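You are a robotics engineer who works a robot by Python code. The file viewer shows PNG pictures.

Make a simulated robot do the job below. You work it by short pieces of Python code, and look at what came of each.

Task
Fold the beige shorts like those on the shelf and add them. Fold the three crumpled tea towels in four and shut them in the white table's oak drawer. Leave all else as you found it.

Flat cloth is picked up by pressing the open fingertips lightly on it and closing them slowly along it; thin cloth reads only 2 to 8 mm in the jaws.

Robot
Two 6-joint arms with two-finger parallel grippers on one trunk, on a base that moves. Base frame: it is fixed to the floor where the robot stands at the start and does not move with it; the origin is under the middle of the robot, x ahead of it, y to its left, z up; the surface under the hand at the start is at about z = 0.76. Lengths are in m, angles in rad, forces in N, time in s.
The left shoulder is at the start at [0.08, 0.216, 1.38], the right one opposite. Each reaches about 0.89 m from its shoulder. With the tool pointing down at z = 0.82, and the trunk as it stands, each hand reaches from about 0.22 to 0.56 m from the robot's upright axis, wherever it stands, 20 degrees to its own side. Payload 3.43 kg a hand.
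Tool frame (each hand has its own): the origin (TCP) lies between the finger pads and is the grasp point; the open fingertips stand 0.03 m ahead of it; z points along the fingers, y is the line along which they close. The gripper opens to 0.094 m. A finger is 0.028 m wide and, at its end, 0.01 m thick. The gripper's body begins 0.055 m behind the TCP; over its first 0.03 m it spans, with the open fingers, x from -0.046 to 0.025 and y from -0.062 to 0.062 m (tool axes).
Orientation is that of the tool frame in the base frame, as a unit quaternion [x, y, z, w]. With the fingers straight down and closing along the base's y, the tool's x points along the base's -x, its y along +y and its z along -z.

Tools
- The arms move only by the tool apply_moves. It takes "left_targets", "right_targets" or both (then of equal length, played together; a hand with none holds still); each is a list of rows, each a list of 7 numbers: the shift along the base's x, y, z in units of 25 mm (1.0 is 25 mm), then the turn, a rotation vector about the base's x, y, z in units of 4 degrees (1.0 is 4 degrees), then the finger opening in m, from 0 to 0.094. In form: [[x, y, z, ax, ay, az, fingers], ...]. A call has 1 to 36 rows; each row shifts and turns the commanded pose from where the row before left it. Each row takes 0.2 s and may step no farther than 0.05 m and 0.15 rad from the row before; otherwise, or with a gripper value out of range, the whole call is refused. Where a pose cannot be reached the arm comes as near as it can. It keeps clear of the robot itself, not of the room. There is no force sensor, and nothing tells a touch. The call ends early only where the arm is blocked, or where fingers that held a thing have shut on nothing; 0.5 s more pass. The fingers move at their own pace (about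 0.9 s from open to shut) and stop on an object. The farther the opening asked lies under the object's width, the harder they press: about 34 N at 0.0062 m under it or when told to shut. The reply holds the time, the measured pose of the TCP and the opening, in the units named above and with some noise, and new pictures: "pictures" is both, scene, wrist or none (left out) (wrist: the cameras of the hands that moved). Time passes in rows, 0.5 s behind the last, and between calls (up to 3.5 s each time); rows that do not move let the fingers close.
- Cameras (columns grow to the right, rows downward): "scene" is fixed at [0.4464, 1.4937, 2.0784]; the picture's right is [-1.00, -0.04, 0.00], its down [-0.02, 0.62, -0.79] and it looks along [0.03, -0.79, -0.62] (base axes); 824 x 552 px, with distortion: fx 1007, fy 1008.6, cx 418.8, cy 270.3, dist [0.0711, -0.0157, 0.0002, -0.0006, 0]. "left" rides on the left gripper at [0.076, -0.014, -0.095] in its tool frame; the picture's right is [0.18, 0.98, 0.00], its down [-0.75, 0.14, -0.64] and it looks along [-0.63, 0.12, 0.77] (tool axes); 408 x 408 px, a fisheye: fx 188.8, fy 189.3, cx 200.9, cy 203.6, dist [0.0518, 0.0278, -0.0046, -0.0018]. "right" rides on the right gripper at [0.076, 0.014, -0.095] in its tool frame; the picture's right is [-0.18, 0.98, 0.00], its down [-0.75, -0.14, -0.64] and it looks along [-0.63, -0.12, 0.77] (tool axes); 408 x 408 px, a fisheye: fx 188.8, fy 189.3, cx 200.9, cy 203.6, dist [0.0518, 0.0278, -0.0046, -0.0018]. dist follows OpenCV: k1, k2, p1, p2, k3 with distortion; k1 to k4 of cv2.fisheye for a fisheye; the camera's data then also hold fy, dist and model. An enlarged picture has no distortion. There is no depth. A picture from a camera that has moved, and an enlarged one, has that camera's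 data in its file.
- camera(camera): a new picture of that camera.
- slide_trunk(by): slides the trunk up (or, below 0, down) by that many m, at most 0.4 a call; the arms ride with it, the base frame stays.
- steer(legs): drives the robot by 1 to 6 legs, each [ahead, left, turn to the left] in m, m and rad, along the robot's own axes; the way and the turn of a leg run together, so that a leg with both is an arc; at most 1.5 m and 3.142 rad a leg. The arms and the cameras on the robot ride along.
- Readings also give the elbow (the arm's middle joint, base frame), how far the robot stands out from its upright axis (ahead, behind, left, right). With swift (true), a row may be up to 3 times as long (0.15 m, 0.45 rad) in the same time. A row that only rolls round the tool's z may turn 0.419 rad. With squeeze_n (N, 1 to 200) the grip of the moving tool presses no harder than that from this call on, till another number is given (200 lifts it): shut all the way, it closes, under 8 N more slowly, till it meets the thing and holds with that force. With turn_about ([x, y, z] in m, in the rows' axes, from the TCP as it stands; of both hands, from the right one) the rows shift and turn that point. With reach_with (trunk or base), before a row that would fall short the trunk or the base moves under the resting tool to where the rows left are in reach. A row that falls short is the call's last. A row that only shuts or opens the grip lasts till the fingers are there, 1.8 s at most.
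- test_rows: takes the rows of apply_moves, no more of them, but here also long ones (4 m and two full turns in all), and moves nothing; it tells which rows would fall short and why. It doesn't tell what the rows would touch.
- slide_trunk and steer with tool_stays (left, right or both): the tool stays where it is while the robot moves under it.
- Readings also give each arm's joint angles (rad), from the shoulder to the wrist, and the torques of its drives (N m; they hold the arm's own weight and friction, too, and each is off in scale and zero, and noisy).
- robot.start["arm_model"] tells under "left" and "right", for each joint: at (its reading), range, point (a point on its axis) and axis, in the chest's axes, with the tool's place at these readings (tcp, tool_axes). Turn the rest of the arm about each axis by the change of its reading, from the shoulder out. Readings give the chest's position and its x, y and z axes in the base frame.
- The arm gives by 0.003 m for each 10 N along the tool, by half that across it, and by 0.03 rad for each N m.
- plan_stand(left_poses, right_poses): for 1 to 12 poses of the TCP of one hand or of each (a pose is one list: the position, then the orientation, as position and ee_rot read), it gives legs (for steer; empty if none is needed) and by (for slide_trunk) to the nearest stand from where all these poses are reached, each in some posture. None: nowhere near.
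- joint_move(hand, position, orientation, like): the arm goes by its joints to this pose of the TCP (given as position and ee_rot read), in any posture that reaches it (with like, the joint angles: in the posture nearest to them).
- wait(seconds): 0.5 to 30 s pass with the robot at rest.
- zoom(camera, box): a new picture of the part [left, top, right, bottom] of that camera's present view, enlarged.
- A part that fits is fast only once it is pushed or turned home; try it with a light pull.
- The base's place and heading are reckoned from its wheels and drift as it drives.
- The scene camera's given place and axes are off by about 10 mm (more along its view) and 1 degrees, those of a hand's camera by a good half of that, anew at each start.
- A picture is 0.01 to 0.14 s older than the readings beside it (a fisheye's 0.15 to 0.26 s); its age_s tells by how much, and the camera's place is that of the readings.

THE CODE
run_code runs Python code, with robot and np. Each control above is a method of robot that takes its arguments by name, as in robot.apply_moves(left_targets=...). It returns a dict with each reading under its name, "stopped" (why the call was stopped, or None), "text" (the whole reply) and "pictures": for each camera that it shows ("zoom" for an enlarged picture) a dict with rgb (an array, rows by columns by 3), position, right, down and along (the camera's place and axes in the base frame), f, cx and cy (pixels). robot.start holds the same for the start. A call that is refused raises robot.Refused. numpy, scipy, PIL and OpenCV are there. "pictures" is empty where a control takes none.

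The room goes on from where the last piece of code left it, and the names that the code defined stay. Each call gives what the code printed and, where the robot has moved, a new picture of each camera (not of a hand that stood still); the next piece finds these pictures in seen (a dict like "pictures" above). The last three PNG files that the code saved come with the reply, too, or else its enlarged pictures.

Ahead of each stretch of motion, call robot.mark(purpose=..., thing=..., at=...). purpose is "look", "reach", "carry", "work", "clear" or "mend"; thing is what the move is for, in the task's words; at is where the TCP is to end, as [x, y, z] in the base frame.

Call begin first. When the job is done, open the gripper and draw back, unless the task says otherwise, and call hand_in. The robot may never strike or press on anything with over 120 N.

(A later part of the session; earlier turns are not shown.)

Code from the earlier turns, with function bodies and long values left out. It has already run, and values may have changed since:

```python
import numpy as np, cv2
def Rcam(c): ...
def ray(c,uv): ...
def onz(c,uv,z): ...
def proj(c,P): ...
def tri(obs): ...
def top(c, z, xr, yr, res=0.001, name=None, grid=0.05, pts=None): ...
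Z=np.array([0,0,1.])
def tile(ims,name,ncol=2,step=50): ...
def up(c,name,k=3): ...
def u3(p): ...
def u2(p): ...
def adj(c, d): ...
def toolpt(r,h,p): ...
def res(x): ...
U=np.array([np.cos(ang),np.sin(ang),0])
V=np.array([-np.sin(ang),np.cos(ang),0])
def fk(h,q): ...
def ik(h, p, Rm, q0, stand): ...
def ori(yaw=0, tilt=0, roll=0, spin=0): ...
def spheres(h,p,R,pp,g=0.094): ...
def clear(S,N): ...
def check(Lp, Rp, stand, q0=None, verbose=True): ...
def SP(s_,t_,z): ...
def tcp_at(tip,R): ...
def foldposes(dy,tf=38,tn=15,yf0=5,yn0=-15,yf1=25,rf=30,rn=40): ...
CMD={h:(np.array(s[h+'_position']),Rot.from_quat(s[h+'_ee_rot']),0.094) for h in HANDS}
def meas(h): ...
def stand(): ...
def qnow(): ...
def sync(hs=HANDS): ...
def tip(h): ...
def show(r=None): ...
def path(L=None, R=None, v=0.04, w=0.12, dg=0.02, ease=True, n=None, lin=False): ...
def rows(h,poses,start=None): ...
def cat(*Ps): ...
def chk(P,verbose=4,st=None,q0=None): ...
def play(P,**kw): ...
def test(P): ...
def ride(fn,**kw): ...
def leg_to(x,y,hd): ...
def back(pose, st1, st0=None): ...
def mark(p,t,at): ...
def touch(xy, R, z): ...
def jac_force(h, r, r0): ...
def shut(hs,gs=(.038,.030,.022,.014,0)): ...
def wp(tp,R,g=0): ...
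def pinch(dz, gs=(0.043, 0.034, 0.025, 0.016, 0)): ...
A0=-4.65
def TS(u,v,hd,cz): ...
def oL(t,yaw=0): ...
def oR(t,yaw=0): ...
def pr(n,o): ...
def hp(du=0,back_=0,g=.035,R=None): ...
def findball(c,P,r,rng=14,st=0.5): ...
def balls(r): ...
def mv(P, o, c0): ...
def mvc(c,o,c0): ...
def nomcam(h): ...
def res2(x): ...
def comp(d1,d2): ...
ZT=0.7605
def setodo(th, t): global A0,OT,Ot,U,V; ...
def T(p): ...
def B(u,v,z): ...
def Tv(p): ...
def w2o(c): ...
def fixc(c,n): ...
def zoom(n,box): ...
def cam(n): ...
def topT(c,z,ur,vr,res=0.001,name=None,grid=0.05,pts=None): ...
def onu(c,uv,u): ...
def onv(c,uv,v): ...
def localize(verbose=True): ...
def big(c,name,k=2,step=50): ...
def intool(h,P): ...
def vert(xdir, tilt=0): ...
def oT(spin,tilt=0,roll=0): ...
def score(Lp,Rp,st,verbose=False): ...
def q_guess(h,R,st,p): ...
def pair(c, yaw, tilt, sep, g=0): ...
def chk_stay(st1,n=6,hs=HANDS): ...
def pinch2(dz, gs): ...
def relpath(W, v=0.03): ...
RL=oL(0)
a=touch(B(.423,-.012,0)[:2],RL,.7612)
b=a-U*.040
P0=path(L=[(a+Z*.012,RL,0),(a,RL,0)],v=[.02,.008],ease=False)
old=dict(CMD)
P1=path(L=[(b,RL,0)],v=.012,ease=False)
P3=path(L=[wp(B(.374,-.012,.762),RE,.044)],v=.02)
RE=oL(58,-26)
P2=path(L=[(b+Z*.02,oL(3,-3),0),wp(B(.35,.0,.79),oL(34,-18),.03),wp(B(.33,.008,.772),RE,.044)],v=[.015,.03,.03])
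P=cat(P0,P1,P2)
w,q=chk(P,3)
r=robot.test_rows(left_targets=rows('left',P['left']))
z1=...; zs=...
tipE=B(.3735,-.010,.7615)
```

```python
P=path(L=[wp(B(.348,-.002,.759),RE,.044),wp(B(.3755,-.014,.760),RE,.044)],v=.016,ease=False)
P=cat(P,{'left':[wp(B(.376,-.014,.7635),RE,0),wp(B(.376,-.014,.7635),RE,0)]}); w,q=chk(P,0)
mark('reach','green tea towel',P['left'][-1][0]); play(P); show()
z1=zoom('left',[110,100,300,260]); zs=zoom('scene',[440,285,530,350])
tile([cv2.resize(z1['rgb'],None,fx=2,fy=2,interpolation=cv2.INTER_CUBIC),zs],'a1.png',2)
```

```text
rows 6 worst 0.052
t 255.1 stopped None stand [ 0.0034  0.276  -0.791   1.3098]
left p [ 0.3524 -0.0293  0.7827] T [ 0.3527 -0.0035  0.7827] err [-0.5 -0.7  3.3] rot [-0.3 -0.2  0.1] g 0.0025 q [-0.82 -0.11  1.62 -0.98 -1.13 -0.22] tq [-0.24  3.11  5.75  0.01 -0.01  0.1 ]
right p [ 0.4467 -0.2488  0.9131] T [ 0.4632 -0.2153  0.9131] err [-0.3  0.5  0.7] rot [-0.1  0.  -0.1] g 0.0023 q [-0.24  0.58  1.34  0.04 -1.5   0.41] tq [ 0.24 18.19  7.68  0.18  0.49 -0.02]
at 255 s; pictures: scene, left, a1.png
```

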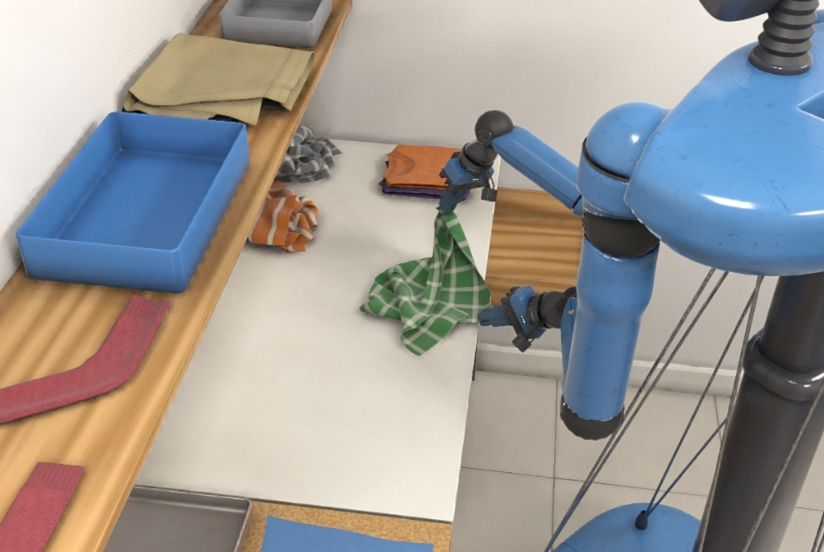

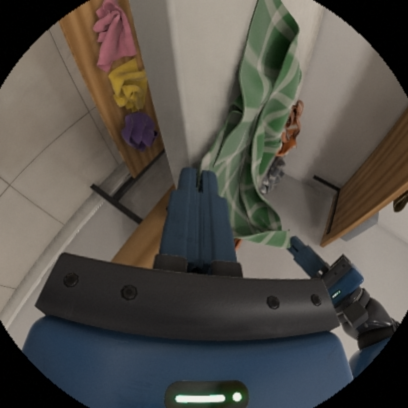

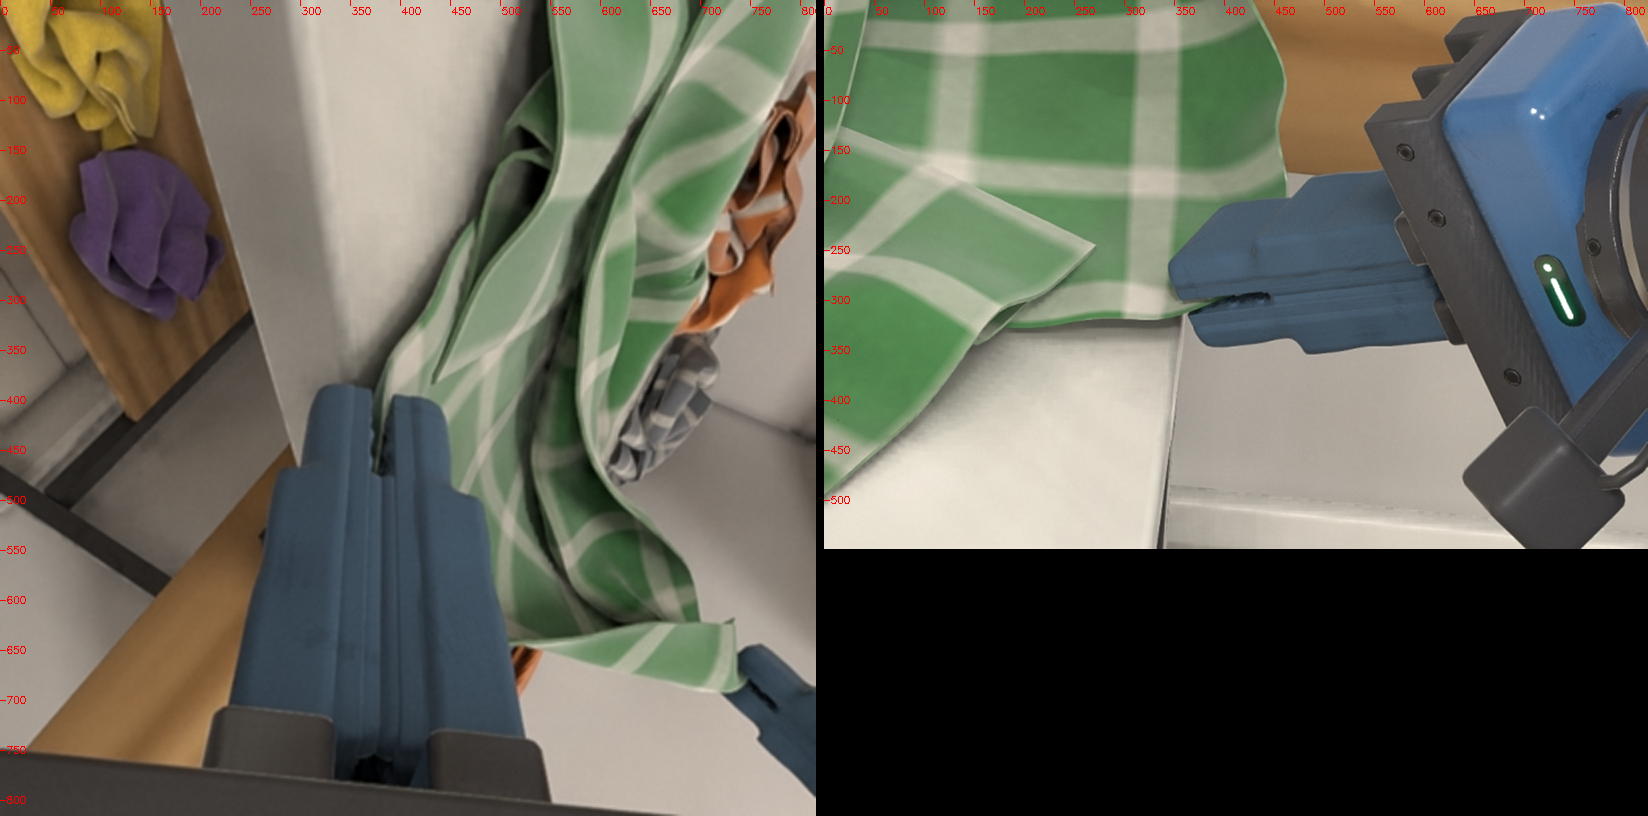

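```python
def ufold_poses(ub,vl,vr):
    return [(wp(B(ub,vl,1.25),oL(64,-12)),wp(B(ub,vr,1.222),ori(A0,64,0,-90))),
            (wp(B(ub+.11,vl,1.09),oL(56,-12)),wp(B(ub+.11,vr,1.062),ori(A0,54,0,-90))),
            (wp(B(ub+.215,vl,.967),oL(48,-15)),wp(B(ub+.215,vr,.939),ori(A0,46,0,-90))),
            (wp(B(ub+.04,vl,.775),oL(45,-22)),wp(B(ub+.07,vr,.775),ori(A0,35,0,-90)))]
best=[]
for hd in (0,-10,-20,-30):
    for ub in (-.2,-.16,-.12):
      for vb in (.08,.14,.2,.26,.32):
        st=TS(ub,vb,hd,1.31); W=ufold_poses(.435,.21,-.073)
        best.append((round(float(score([w[0] for w in W],[w[1] for w in W],st)),3),hd,ub,vb))
best.sort(reverse=True); print(best[:25])
```

```text
[(0.032, 0, -0.16, 0.32), (0.032, 0, -0.2, 0.26), (0.032, 0, -0.2, 0.2), (0.032, -10, -0.2, 0.26), (0.031, 0, -0.2, 0.14), (0.031, -10, -0.16, 0.32), (0.027, 0, -0.16, 0.26), (0.026, 0, -0.2, 0.08), (0.023, -10, -0.2, 0.2), (0.022, 0, -0.12, 0.32), (0.021, 0, -0.16, 0.2), (0.021, -10, -0.12, 0.32), (0.02, -10, -0.16, 0.26), (0.017, 0, -0.16, 0.14), (0.016, -10, -0.2, 0.14), (0.012, -10, -0.2, 0.08), (0.011, 0, -0.12, 0.26), (0.011, 0, -0.16, 0.08), (0.01, -10, -0.16, 0.2), (0.009, -10, -0.12, 0.26), (0.009, -20, -0.12, 0.32), (0.006, -20, -0.16, 0.26), (0.002, 0, -0.12, 0.2), (0.001, -10, -0.16, 0.14), (-0.013, 0, -0.12, 0.14)]
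at 255 s; pictures: none, as the robot has not moved
```

```python
stS=TS(-.165,.24,-10,stand()[3]); UF=ufold_poses(.435,.21,-.073)
hb=[back(h_,stS) for h_ in UF[0]]; print([T(h_[0]).round(3) for h_ in hb])
Lw=[wp(B(.385,-.012,.80),oL(57,-27)),wp(B(.44,-.02,1.0),oL(58,-35)),hb[0]]
Rw=[wp(B(.465,-.225,.90),ori(A0-21,27,0,-36)),wp(B(.41,-.27,1.03),ori(A0-25,44,0,-62)),hb[1]]
P=path(Lw,Rw,v=[.025,.04,.04]); w,q=chk(P,3)
def seps(P): return [round(float(np.linalg.norm(a[0]+a[1].apply([0,0,.03])-b[0]-b[1].apply([0,0,.03]))),3) for a,b in zip(P['left'],P['right'])]
print(seps(P))
def ok(P):
    n=len(next(iter(P.values()))); r=robot.test_rows(**{h+'_targets':rows(h,P[h][:36]) for h in P}); good='every row' in r['text']
    if not good: print(r['text'])
    return good
if w>0.003 and ok(P):
    mark('work','green tea towel',P['left'][-1][0]); play(P); show()
    mark('carry','green tea towel',UF[0][0][0])
    ride(robot.steer,legs=[leg_to(*stS[:3])]); localize(); show()
```

```text
[array([ 0.461, -0.042,  1.263]), array([ 0.312, -0.289,  1.235])]
 0 l e0.000 q[-0.8  -0.12  1.65 -0.96 -1.12 -0.26] dq0.04 m0.88 (0.054, 'table', 'finger') | r e0.000 q[-0.24  0.58  1.35  0.05 -1.49  0.44] dq0.02 m0.51 (0.171, 'table', 'finger') | arms 0.103 fore/upper
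 3 l e0.000 q[-0.71 -0.14  1.94 -0.8  -1.18 -0.59] dq0.13 m0.63 (0.111, 'table', 'body') | r e0.000 q[-0.19  0.49  1.58  0.09 -1.51  0.65] dq0.09 m0.49 (0.212, 'table', 'finger') | arms 0.102 fore/upper
 6 l e0.000 q[-0.57 -0.04  2.22 -0.59 -1.34 -1.  ] dq0.13 m0.35 (0.209, 'table', 'body') | r e0.000 q[-0.11  0.46  1.84  0.13 -1.58  0.89] dq0.08 m0.43 (0.244, 'dr_front', 'upper') | arms 0.128 body/cam
 9 l e0.000 q[-0.48  0.19  2.37 -0.46 -1.57 -1.28] dq0.09 m0.20 (0.201, 'table', 'upper') | r e0.000 q[-0.03  0.47  2.04  0.19 -1.64  1.13] dq0.08 m0.37 (0.241, 'dr_front', 'upper') | arms 0.134 body/cam
12 l e0.000 q[-0.43  0.51  2.38 -0.38 -1.81 -1.46] dq0.11 m0.19 (0.22, 'table', 'upper') | r e0.000 q[ 0.05  0.54  2.21  0.22 -1.71  1.39] dq0.09 m0.30 (0.245, 'dr_front', 'upper') | arms 0.146 body/cam
14 l e0.000 q[-0.41  0.65  2.34 -0.36 -1.89 -1.51] dq0.05 m0.12 (0.243, 'table', 'upper') | r e0.000 q[ 0.07  0.59  2.26  0.22 -1.75  1.5 ] dq0.04 m0.26 (0.252, 'dr_front', 'upper') | arms 0.152 body/cam
rows 15 worst 0.018
[0.256, 0.251, 0.244, 0.241, 0.241, 0.245, 0.25, 0.255, 0.259, 0.264, 0.269, 0.274, 0.279, 0.283, 0.284]
t 258.7 stopped None stand [ 0.0034  0.276  -0.791   1.3097]
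left p [ 0.4566 -0.0757  1.2638] T [ 0.4601 -0.042   1.2638] err [-0.7 -0.2  0.6] rot [ 0.2 -0.1  0.3] g 0.0025 q [-0.42  0.65  2.34 -0.37 -1.89 -1.52] tq [ 1.53 11.51  3.79 -0.14  1.25  0.  ]
right p [ 0.2904 -0.3112  1.2359] T [ 0.3121 -0.2893  1.2359] err [ 0.4 -0.5  0.7] rot [ 0.2  0.1 -0.1] g 0.0023 q [ 0.07  0.6   2.27  0.22 -1.76  1.51] tq [ 0.23 15.02  4.18  0.03  1.29 -0.08]
localize 4 [-0.0025 -0.0023 -0.0006] [-0.6  0.3 -0.  -0.2  1.   0.4  0.6 -0.5] total -0.57
t 261.1 stopped None stand [-0.1398  0.2512 -0.247   1.3097]
left p [0.426  0.1835 1.2626] T [0.4077 0.2113 1.2626] err [0. 0. 0.] rot [0. 0. 0.] g 0.0025 q [-0.42  0.65  2.34 -0.37 -1.89 -1.52] tq [ 0.91 11.84  3.46 -0.17  1.35  0.12]
right p [ 0.4036 -0.104   1.2345] T [ 0.4069 -0.077   1.2345] err [0. 0. 0.] rot [0. 0. 0.] g 0.0023 q [ 0.07  0.6   2.27  0.22 -1.76  1.51] tq [ 0.54 15.62  4.35  0.06  1.19 -0.1 ]
at 262 s; pictures: scene, right, left
```

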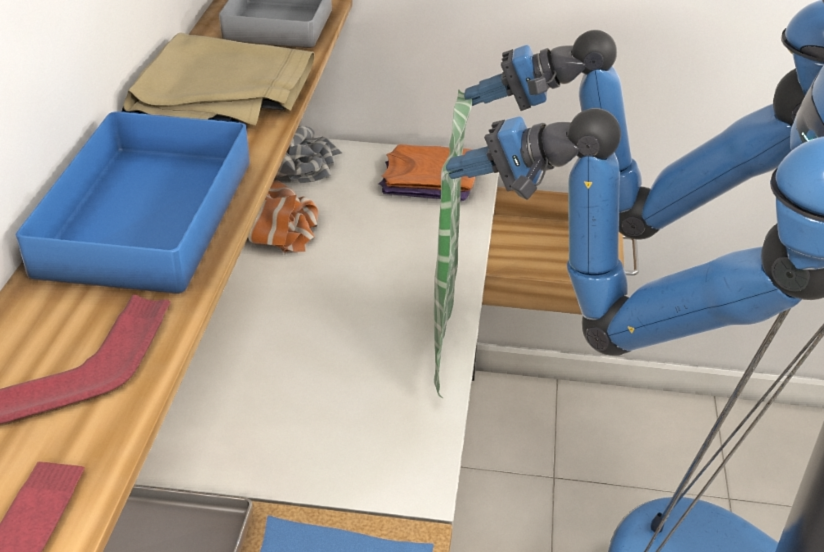

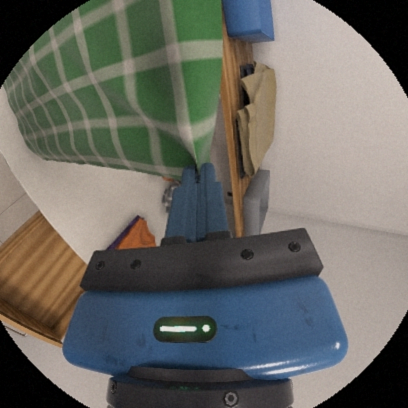

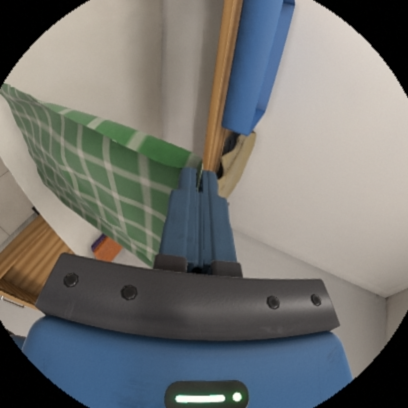

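```python
zs=zoom('scene',[390,290,500,410]); z1=zoom('left',[0,60,140,230]); z2=zoom('right',[0,60,140,230])
tile([zs,z1,z2],'a1.png',3)
print(T(tip('left')),T(tip('right')))
```

```text
[0.4341 0.2058 1.2494] [ 0.4337 -0.0772  1.2212]
at 265 s; pictures: none, as the robot has not moved
```

```python
tile([zs],'b1.png',1); tile([cv2.resize(z['rgb'],None,fx=2,fy=2,interpolation=cv2.INTER_CUBIC) for z in (z1,z2)],'b2.png',2)
```

```text
at 265 s; pictures: b1.png, b2.png
```

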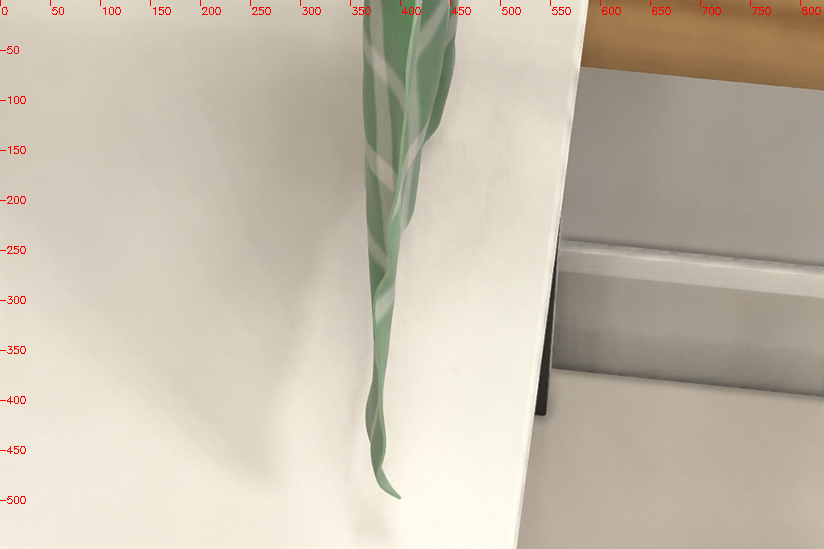

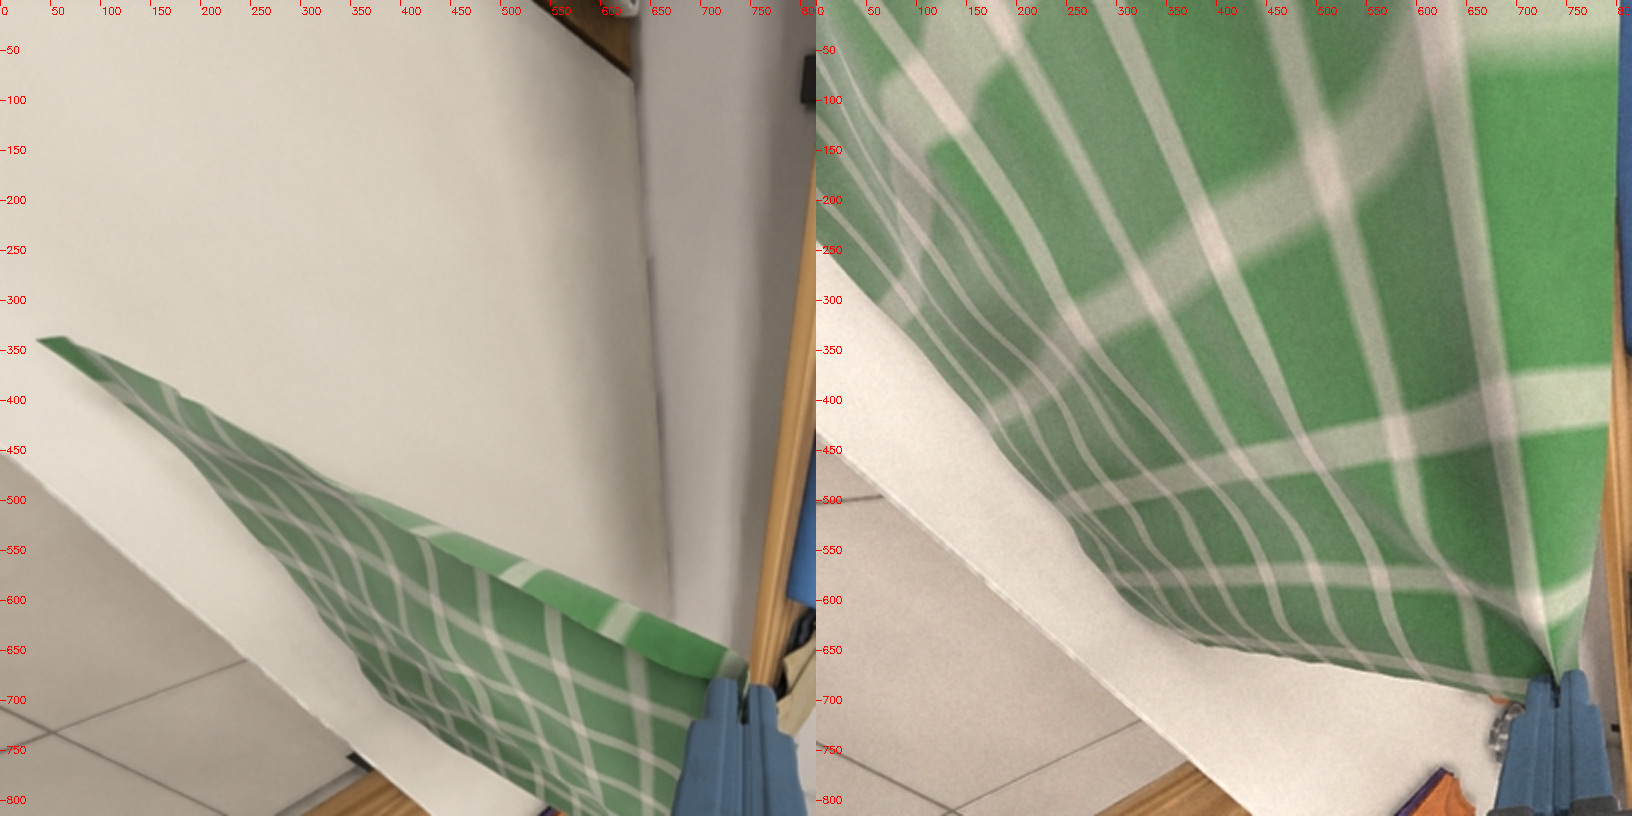

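```python
pr('BL',[(zs,[[401,499]]),(z1,[[37/2,340/2]])])
for uv in ([425,145],[440,125],[407,228]): print(T(onv(zs,[uv],-.085)) if False else '', end='')
for uv in ([425,145],[440,125],[407,228]): print(uv,T(onv(zs,[uv],-.088)))
for uv in ([330/2,625/2],[360/2,645/2]): print(uv,T(onv(z2,[uv],-.088)),T(onu(z2,[uv],.435)))
print(T(onu(z1,[[385/2,700/2],[300/2,600/2],[200/2,480/2]],.44)))
```

```text
BL [0.4235 0.2655 0.8102] [0.0014 0.0014]
[425, 145] [[ 0.4505 -0.088   0.6848]]
[440, 125] [[ 0.444  -0.088   0.6978]]
[407, 228] [[ 0.4571 -0.088   0.6326]]
[165.0, 312.5] [[ 0.5428 -0.088   0.2492]] [[ 0.435  -0.0448  0.7425]]
[180.0, 322.5] [[ 0.4735 -0.088   0.6087]] [[ 0.435  -0.0659  0.7747]]
[[ 0.44   -0.0482  0.7437]
 [ 0.44    0.0955  0.7674]
 [ 0.44    0.1958  0.7885]]
at 265 s; pictures: none, as the robot has not moved
```

```python
z1=zoom('left',[25,150,85,215]); z2=zoom('right',[15,125,75,185])
tile([cv2.resize(z['rgb'],None,fx=2,fy=2,interpolation=cv2.INTER_CUBIC) for z in (z1,z2)],'b3.png',2)
cl=cam('left'); cr=cam('right')
def plane_view(c,u,vr,zr,res=.001):
    vs=np.arange(vr[1],vr[0],-res); zs_=np.arange(zr[1],zr[0],-res); VV,ZZ=np.meshgrid(vs,zs_)
    P=B(u,0,0)+VV.reshape(-1,1)*V+ZZ.reshape(-1,1)*Z; uv=proj(c,P).astype(np.float32)
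    im=cv2.remap(np.ascontiguousarray(c['rgb']),uv[:,0].reshape(VV.shape),uv[:,1].reshape(VV.shape),cv2.INTER_CUBIC)
    for v_ in np.arange(np.ceil(vr[0]/.05),np.floor(vr[1]/.05)+1)*.05:
        q=int((vr[1]-v_)/res); cv2.line(im,(q,0),(q,im.shape[0]),(0,255,255),1); cv2.putText(im,'%.2f'%v_,(q+1,11),0,.38,(255,0,0),1)
    for z_ in np.arange(np.ceil(zr[0]/.05),np.floor(zr[1]/.05)+1)*.05:
        q=int((zr[1]-z_)/res); cv2.line(im,(0,q),(im.shape[1],q),(0,255,255),1); cv2.putText(im,'%.2f'%z_,(1,q-2),0,.38,(255,0,0),1)
    return im
tile([plane_view(c,.438,(-.15,.3),(.7,1.3),.0008) for c in (cl,cr)],'b4.png',2,0)
```

```text
at 265 s; pictures: b3.png, b4.png
```

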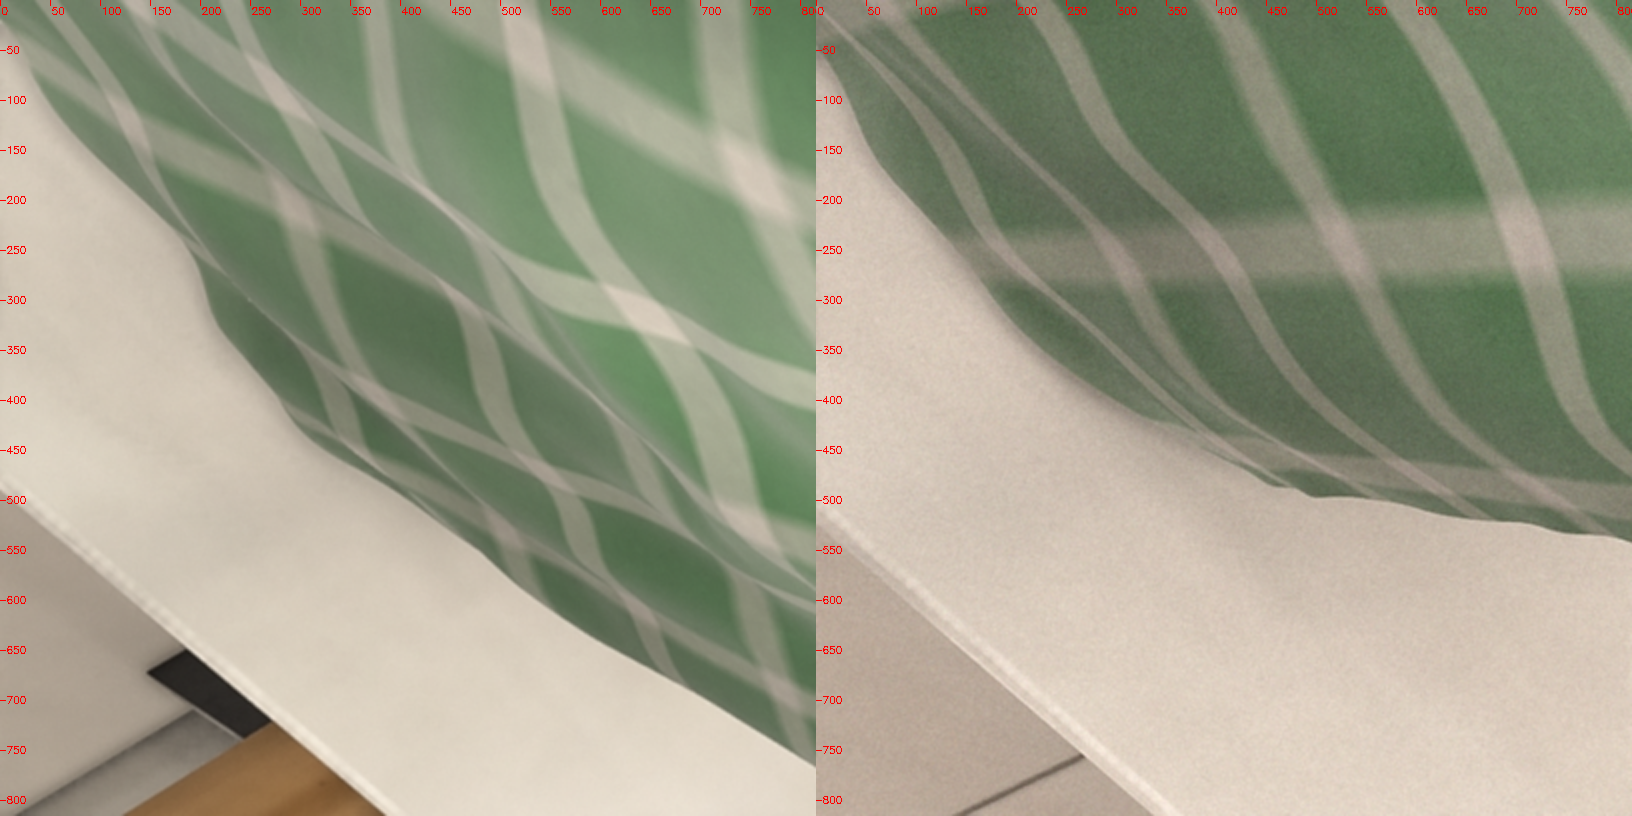

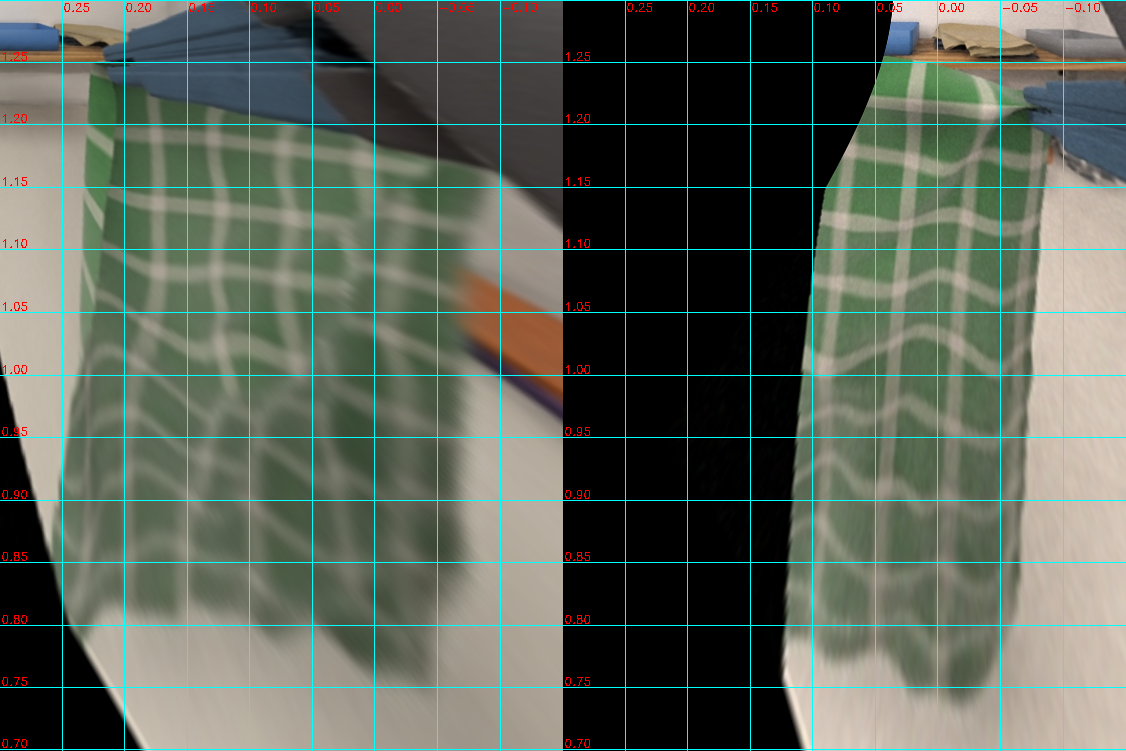

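```python
vl,vr=.208,-.075
Lw=[wp(B(.437,vl,1.207),oL(62,-12)),wp(B(.542,vl,1.087),oL(55,-13)),wp(B(.652,vl,.965),oL(48,-15))]
Rw=[wp(B(.437,vr,1.199),ori(A0,63,0,-90)),wp(B(.542,vr,1.079),ori(A0,54,0,-90)),wp(B(.652,vr,.957),ori(A0,46,0,-90))]
P=path(Lw,Rw,v=.03); w,q=chk(P,0)
if w>0.003 and ok(P):
    mark('work','green tea towel',P['left'][-1][0]); play(P); show()
    zs=zoom('scene',[300,230,500,440]); cl=cam('left'); cr=cam('right')
    rg=((0.38,0.72),(-0.12,0.3),0.0007)
    tile([topT(zs,ZT+.002,*rg),topT(cl,ZT+.002,*rg),topT(cr,ZT+.002,*rg)],'c1.png',3,0)
```

```text
rows 14 worst 0.02
t 268.3 stopped None stand [-0.1445  0.2499 -0.246   1.3097]
left p [0.6458 0.1696 0.9864] T [0.6279 0.2139 0.9864] err [-2.5  0.3  1.3] rot [-0.3 -0.2 -0.2] g 0.0025 q [-0.16  0.65  1.28 -0.05 -1.09 -1.5 ] tq [ 0.36 14.78  9.75 -0.25  0.88  0.13]
right p [ 0.6243 -0.1187  0.979 ] T [ 0.628  -0.0752  0.979 ] err [-2.4 -0.   1.2] rot [-0.  -0.1  0.1] g 0.0023 q [-0.03  0.83  0.95  0.12 -0.98  1.4 ] tq [ 0.55 21.64  8.39  0.15  0.8  -0.05]
at 269 s; pictures: scene, right, left, c1.png
```

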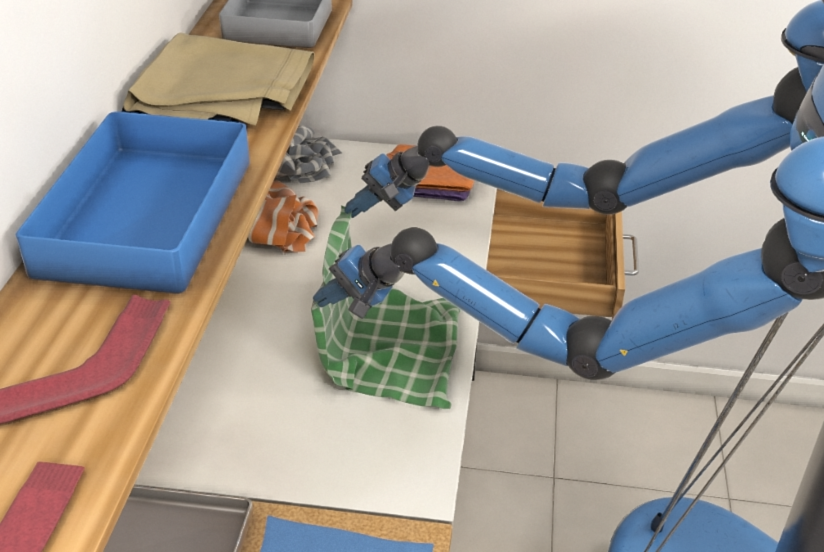

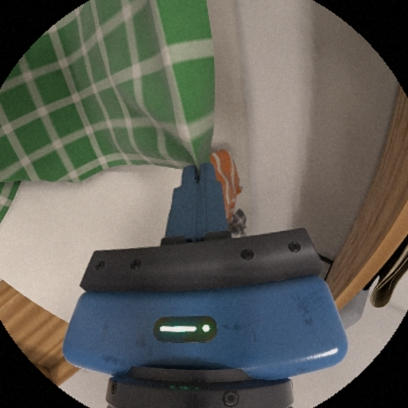

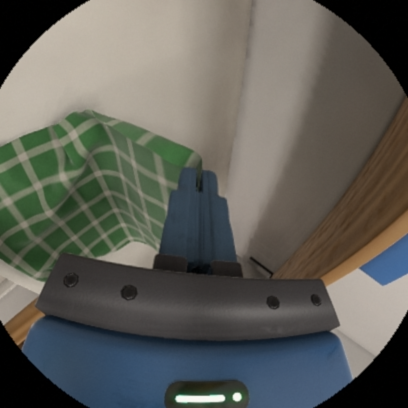

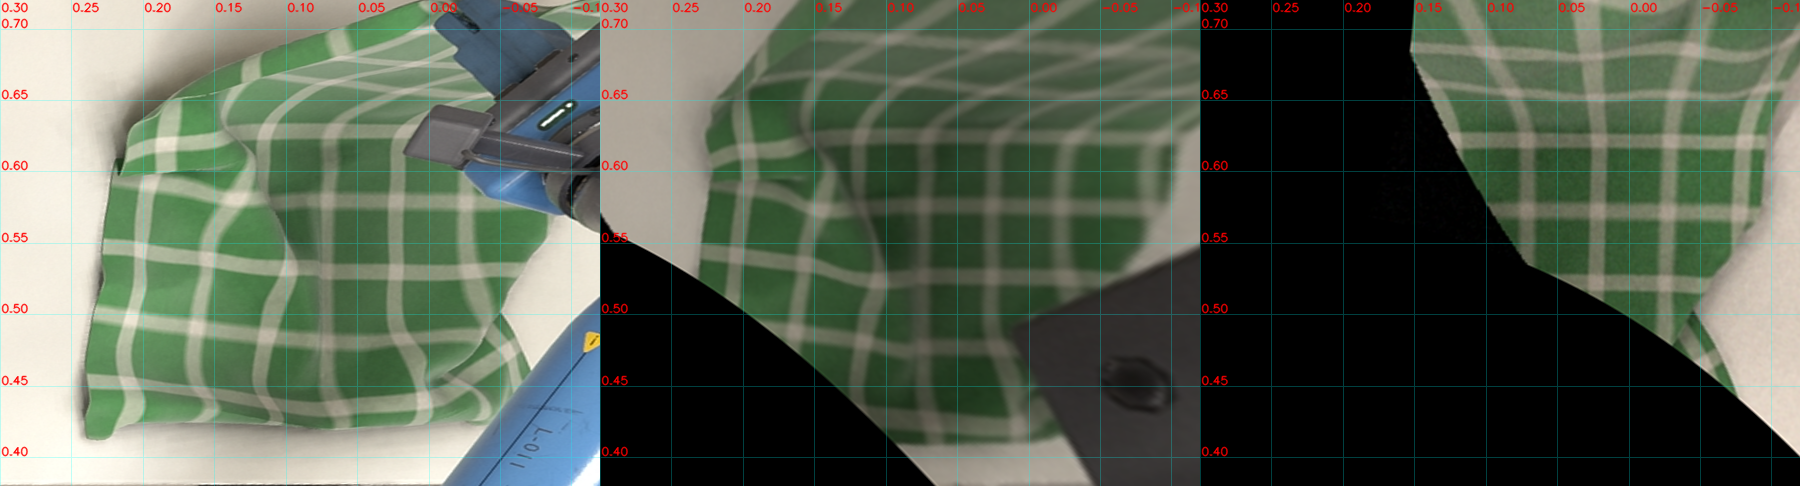

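```python
zs=zoom('scene',[305,270,475,420]); tile([zs],'c2.png',1)
z1=zoom('left',[0,90,210,300]); z2=zoom('right',[0,20,220,240])
tile([cv2.resize(z['rgb'],None,fx=2,fy=2,interpolation=cv2.INTER_CUBIC) for z in (z1,z2)],'c3.png',2)
```

```text
at 269 s; pictures: c2.png, c3.png
```

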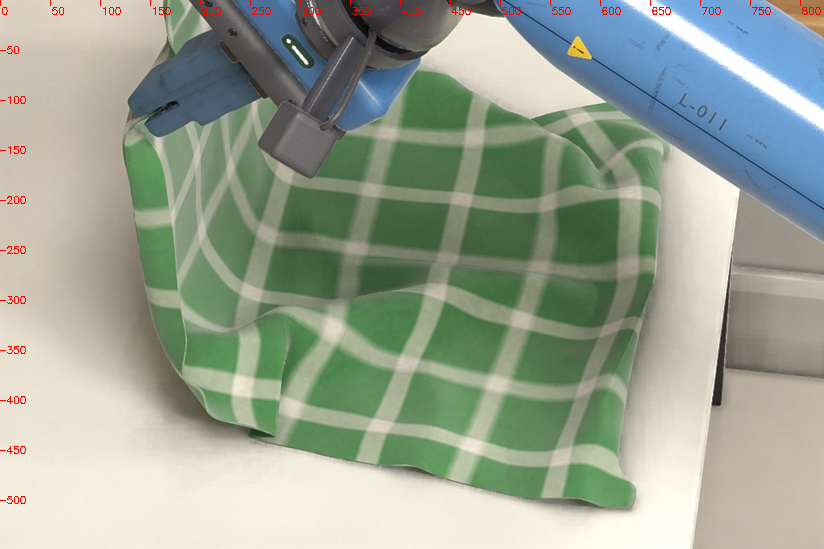

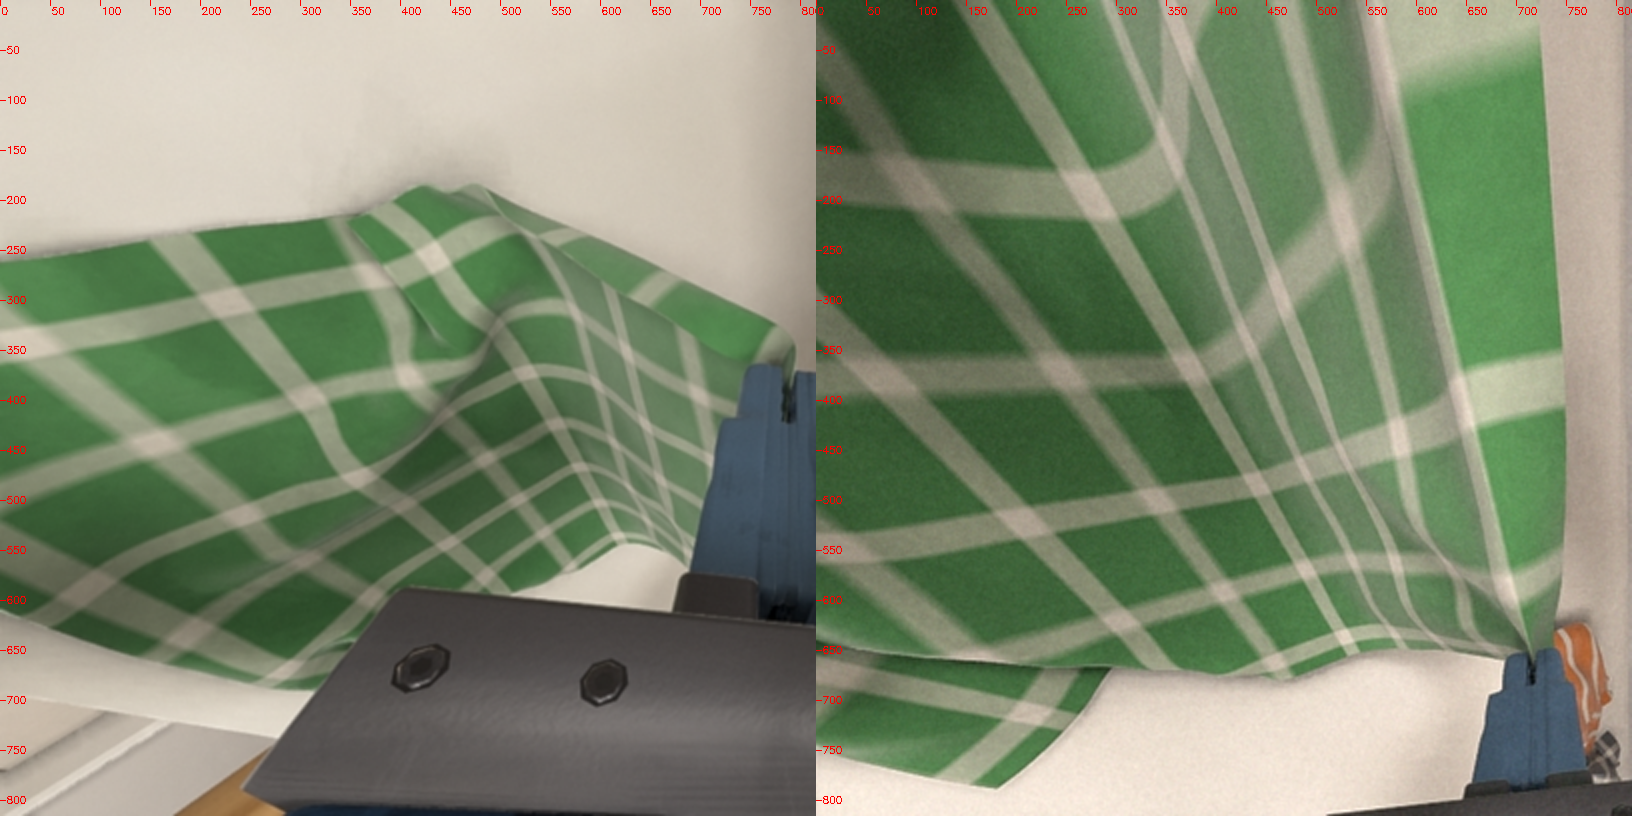

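```python
vl,vr=.211,-.077
def both(u,z,t,dz=.008,yl=-12): return wp(B(u,vl,z+dz),oL(t,yl)),wp(B(u,vr,z),ori(A0,t,0,-90))
W=[both(.53,1.11,55),both(.42,1.225,66),both(.352,1.225,72),both(.35,1.135,64),both(.45,1.115,59),both(.555,1.10,55),both(.675,.957,46,yl=-15)]
P=path([w[0] for w in W],[w[1] for w in W],v=[.04,.04,.025,.03,.028,.028,.028]); w,q=chk(P,3); print(ok(P))
```

```text
0 l e0.000 q[-0.16  0.64  1.33 -0.06 -1.13 -1.49] dq0.05 m0.88 (0.128, 'shelf', 'body') | r e0.000 q[-0.03  0.8   1.03  0.12 -1.03  1.41] dq0.08 m0.98 (0.128, 'shelf', 'body') | arms 0.154 body/cam
 3 l e0.000 q[-0.22  0.55  1.76 -0.13 -1.41 -1.45] dq0.14 m0.60 (0.18, 'shelf', 'finger') | r e0.000 q[-0.01  0.64  1.58  0.13 -1.32  1.44] dq0.16 m0.69 (0.181, 'shelf', 'finger') | arms 0.155 body/cam
 6 l e0.000 q[-0.3   0.54  2.13 -0.23 -1.66 -1.45] dq0.12 m0.35 (0.26, 'shelf', 'finger') | r e0.000 q[ 0.03  0.58  2.    0.17 -1.57  1.46] dq0.14 m0.44 (0.26, 'shelf', 'finger') | arms 0.156 body/cam
 9 l e0.000 q[-0.44  0.55  2.42 -0.38 -1.83 -1.5 ] dq0.09 m0.15 (0.306, 'table', 'upper') | r e0.000 q[ 0.09  0.55  2.34  0.24 -1.74  1.51] dq0.10 m0.23 (0.262, 'dr_front', 'upper') | arms 0.158 body/cam
12 l e0.017 q[-0.59  0.42  2.57 -0.54 -1.8  -1.51] dq0.03 m0.00 (0.326, 'table', 'upper') | r e0.000 q[ 0.16  0.4   2.56  0.31 -1.73  1.51] dq0.03 m0.00 (0.238, 'dr_front', 'upper') | arms 0.159 body/cam
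15 l e0.000 q[-0.57  0.22  2.55 -0.47 -1.7  -1.38] dq0.03 m0.02 (0.348, 'table', 'upper') | r e0.000 q[ 0.14  0.21  2.5   0.28 -1.62  1.44] dq0.02 m0.07 (0.241, 'dr_front', 'upper') | arms 0.157 body/cam
18 l e0.000 q[-0.39  0.35  2.3  -0.3  -1.63 -1.41] dq0.10 m0.26 (0.316, 'table', 'upper') | r e0.000 q[ 0.06  0.38  2.2   0.2  -1.55  1.45] dq0.12 m0.36 (0.244, 'dr_front', 'upper') | arms 0.156 body/cam
21 l e0.000 q[-0.28  0.5   2.02 -0.2  -1.54 -1.43] dq0.10 m0.46 (0.234, 'shelf', 'finger') | r e0.000 q[ 0.02  0.55  1.88  0.16 -1.45  1.45] dq0.11 m0.55 (0.234, 'shelf', 'finger') | arms 0.156 body/cam
24 l e0.000 q[-0.21  0.62  1.74 -0.13 -1.44 -1.46] dq0.10 m0.57 (0.165, 'shelf', 'finger') | r e0.000 q[-0.01  0.7   1.55  0.13 -1.33  1.44] dq0.11 m0.68 (0.165, 'shelf', 'finger') | arms 0.156 body/cam
27 l e0.000 q[-0.16  0.69  1.41 -0.07 -1.25 -1.49] dq0.12 m0.75 (0.121, 'shelf', 'finger') | r e0.000 q[-0.03  0.82  1.15  0.12 -1.12  1.42] dq0.15 m0.89 (0.125, 'shelf', 'finger') | arms 0.157 body/cam
30 l e0.000 q[-0.14  0.76  1.11 -0.04 -1.06 -1.52] dq0.06 m0.94 (0.097, 'shelf', 'body') | r e0.000 q[-0.04  0.95  0.71  0.13 -0.86  1.39] dq0.10 m0.67 (0.101, 'shelf', 'body') | arms 0.158 body/cam
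rows 31 worst -0.052
left hand would fall short: row 12, 13 (row 12: joint 3 at its end (1 is at the shoulder); short by 0.01 m and 0.017 rad; another posture of the arm reaches the last pose; with reach_with the robot looks for a place from which the rows are in reach)
right hand would fall short: row 13 (row 13: joint 3 at its end (1 is at the shoulder); short by 0.004 m and 0.0 rad; another posture of the arm reaches the last pose; with reach_with the robot looks for a place from which the rows are in reach)
False
at 269 s; pictures: scene
```

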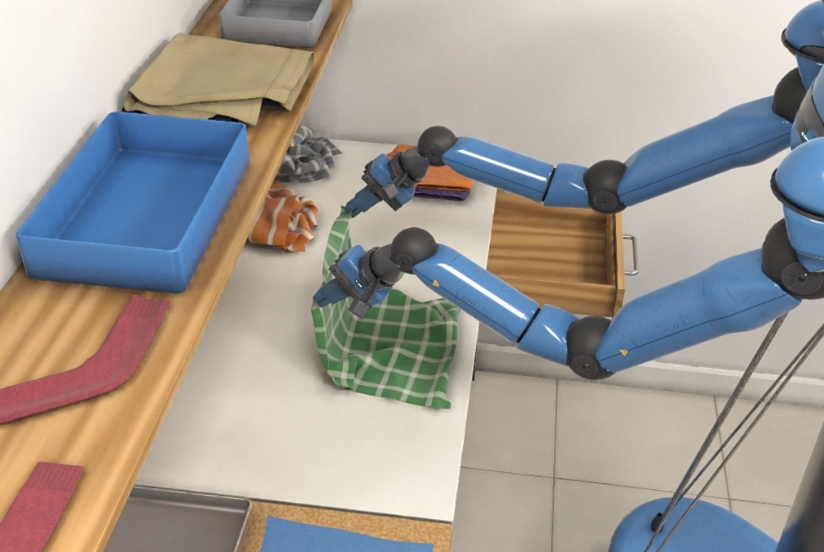

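```python
W=[both(.53,1.11,55,yl=-10),both(.425,1.222,62,yl=-4),both(.358,1.212,63,yl=2),both(.352,1.13,56,yl=0)]
P=path([w[0] for w in W],[w[1] for w in W],v=[.04,.04,.022,.025]); w,q=chk(P,2); g=ok(P); print(g)
if g and w>0.002:
    mark('mend','green tea towel',P['left'][-1][0]); play(P); show()
    zs=zoom('scene',[400,230,560,450]); tile([zs],'c2.png',1)
```

```text
0 l e0.000 q[-0.16  0.64  1.33 -0.07 -1.13 -1.49] dq0.05 m0.88 (0.128, 'shelf', 'body') | r e0.000 q[-0.03  0.8   1.03  0.12 -1.03  1.41] dq0.08 m0.98 (0.128, 'shelf', 'body') | arms 0.154 body/cam
 2 l e0.000 q[-0.2   0.57  1.63 -0.12 -1.31 -1.45] dq0.15 m0.69 (0.162, 'shelf', 'finger') | r e0.000 q[-0.02  0.68  1.41  0.13 -1.23  1.43] dq0.19 m0.78 (0.164, 'shelf', 'finger') | arms 0.154 body/cam
 4 l e0.000 q[-0.25  0.54  1.88 -0.19 -1.5  -1.42] dq0.12 m0.51 (0.204, 'shelf', 'finger') | r e0.000 q[ 0.    0.61  1.72  0.14 -1.41  1.44] dq0.15 m0.60 (0.204, 'shelf', 'finger') | arms 0.153 body/cam
 6 l e0.000 q[-0.33  0.56  2.1  -0.3  -1.69 -1.41] dq0.11 m0.32 (0.259, 'shelf', 'finger') | r e0.000 q[ 0.03  0.59  1.99  0.17 -1.59  1.46] dq0.13 m0.42 (0.258, 'shelf', 'finger') | arms 0.149 body/cam
 8 l e0.000 q[-0.44  0.63  2.27 -0.47 -1.87 -1.45] dq0.09 m0.14 (0.308, 'table', 'upper') | r e0.000 q[ 0.06  0.63  2.21  0.21 -1.78  1.5 ] dq0.10 m0.22 (0.278, 'dr_front', 'upper') | arms 0.144 body/cam
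10 l e0.000 q[-0.57  0.59  2.39 -0.67 -1.93 -1.46] dq0.10 m0.08 (0.32, 'table', 'upper') | r e0.000 q[ 0.1   0.57  2.39  0.25 -1.87  1.52] dq0.09 m0.13 (0.263, 'dr_front', 'upper') | arms 0.137 body/cam
12 l e0.000 q[-0.69  0.54  2.44 -0.84 -1.94 -1.44] dq0.07 m0.07 (0.332, 'table', 'upper') | r e0.000 q[ 0.13  0.5   2.5   0.29 -1.91  1.53] dq0.04 m0.06 (0.25, 'dr_front', 'upper') | arms 0.131 body/cam
14 l e0.000 q[-0.67  0.46  2.45 -0.77 -1.96 -1.38] dq0.06 m0.05 (0.331, 'table', 'upper') | r e0.000 q[ 0.13  0.42  2.49  0.27 -1.89  1.5 ] dq0.06 m0.07 (0.241, 'dr_front', 'upper') | arms 0.133 body/cam
16 l e0.000 q[-0.65  0.36  2.44 -0.7  -1.91 -1.3 ] dq0.03 m0.10 (0.336, 'table', 'upper') | r e0.000 q[ 0.12  0.32  2.47  0.25 -1.82  1.46] dq0.03 m0.10 (0.238, 'dr_front', 'upper') | arms 0.134 body/cam
rows 17 worst 0.007
True
t 272.6 stopped None stand [-0.1445  0.2499 -0.246   1.3098]
left p [0.3433 0.1884 1.1552] T [0.3249 0.21   1.1552] err [-2.3 -0.8  0.4] rot [-0.1  0.2  0.1] g 0.0025 q [-0.66  0.36  2.44 -0.71 -1.92 -1.3 ] tq [ 1.99  9.07  4.85 -0.6   0.9   0.04]
right p [ 0.3213 -0.0975  1.1472] T [ 0.3243 -0.0767  1.1472] err [-2.8  0.5  0.4] rot [-0.1 -0.2  0.2] g 0.0023 q [ 0.13  0.31  2.48  0.26 -1.82  1.46] tq [ 0.63 12.1   4.53 -0.26  1.19 -0.09]
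at 273 s; pictures: scene, right, left, c2.png
```

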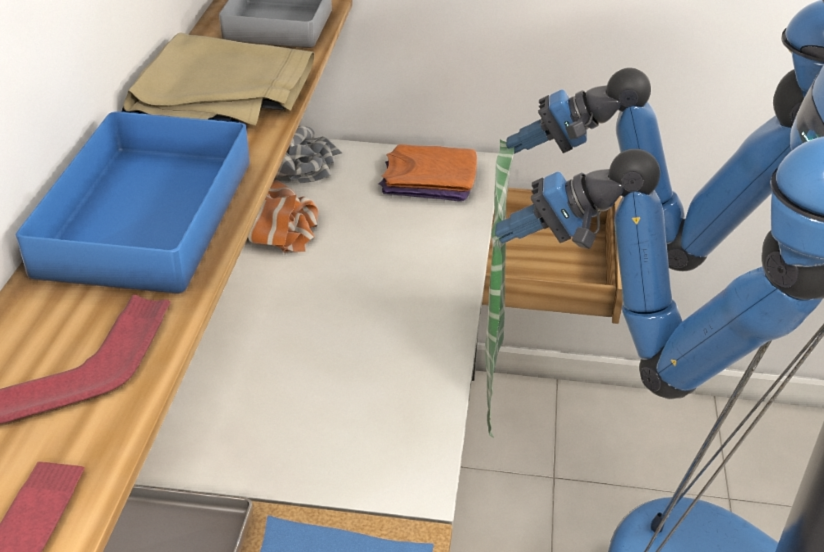

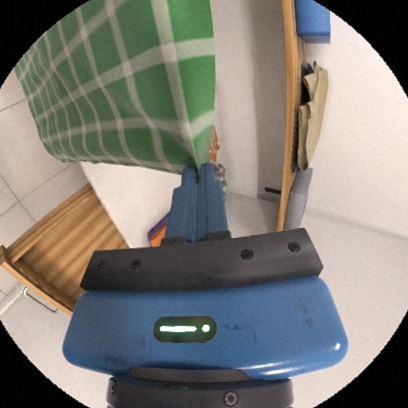

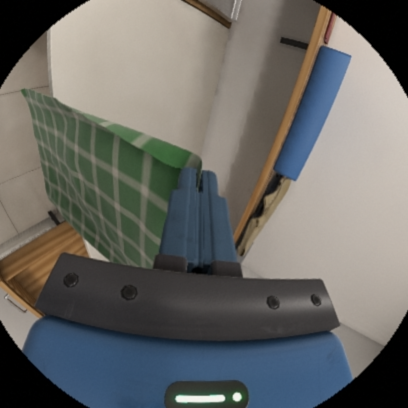

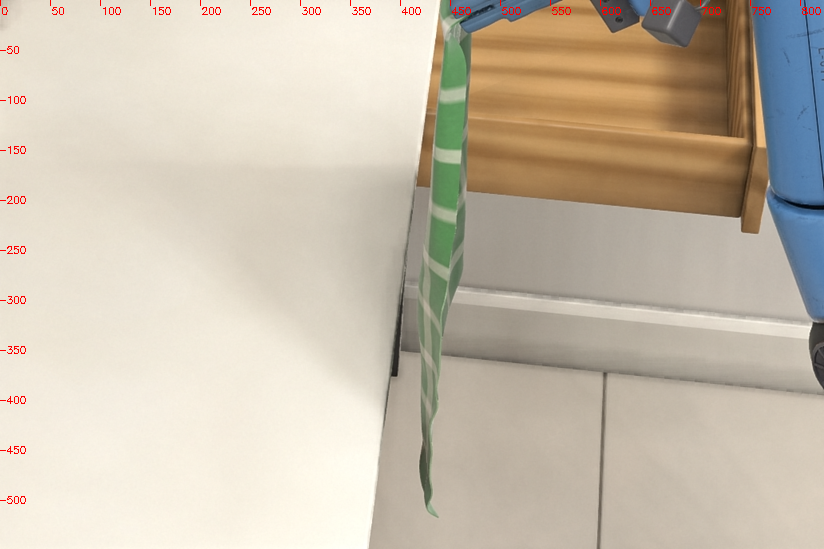

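```python
sync()
W=[both(.45,1.115,57,yl=-6),both(.56,1.09,55)]
P=path([w[0] for w in W],[w[1] for w in W],v=.026); w,q=chk(P,0)
if w>0.002 and ok(P):
    mark('work','green tea towel',P['left'][-1][0]); play(P); show()
    zs=zoom('scene',[360,260,520,430]); tile([zs],'c2.png',1)
    tile([topT(zs,ZT+.002,(0.34,0.62),(-0.14,0.3),0.0006)],'c1.png',1,0)
```

```text
rows 10 worst 0.017
t 277.7 stopped None stand [-0.1445  0.2499 -0.246   1.3097]
left p [0.5543 0.1789 1.1156] T [0.536  0.2163 1.1156] err [0.1 0.2 0.4] rot [0.2 0.  0. ] g 0.0025 q [-0.24  0.55  1.86 -0.17 -1.47 -1.44] tq [ 1.91 12.55  8.22 -0.52  1.16  0.06]
right p [ 0.5329 -0.114   1.1065] T [ 0.5365 -0.0774  1.1065] err [ 1.1 -0.4 -0.7] rot [0.2 0.  0. ] g 0.0023 q [ 0.    0.62  1.69  0.15 -1.36  1.44] tq [ 1.59 18.39  7.58 -0.01  1.16 -0.07]
at 278 s; pictures: scene, right, left, c2.png, c1.png
```

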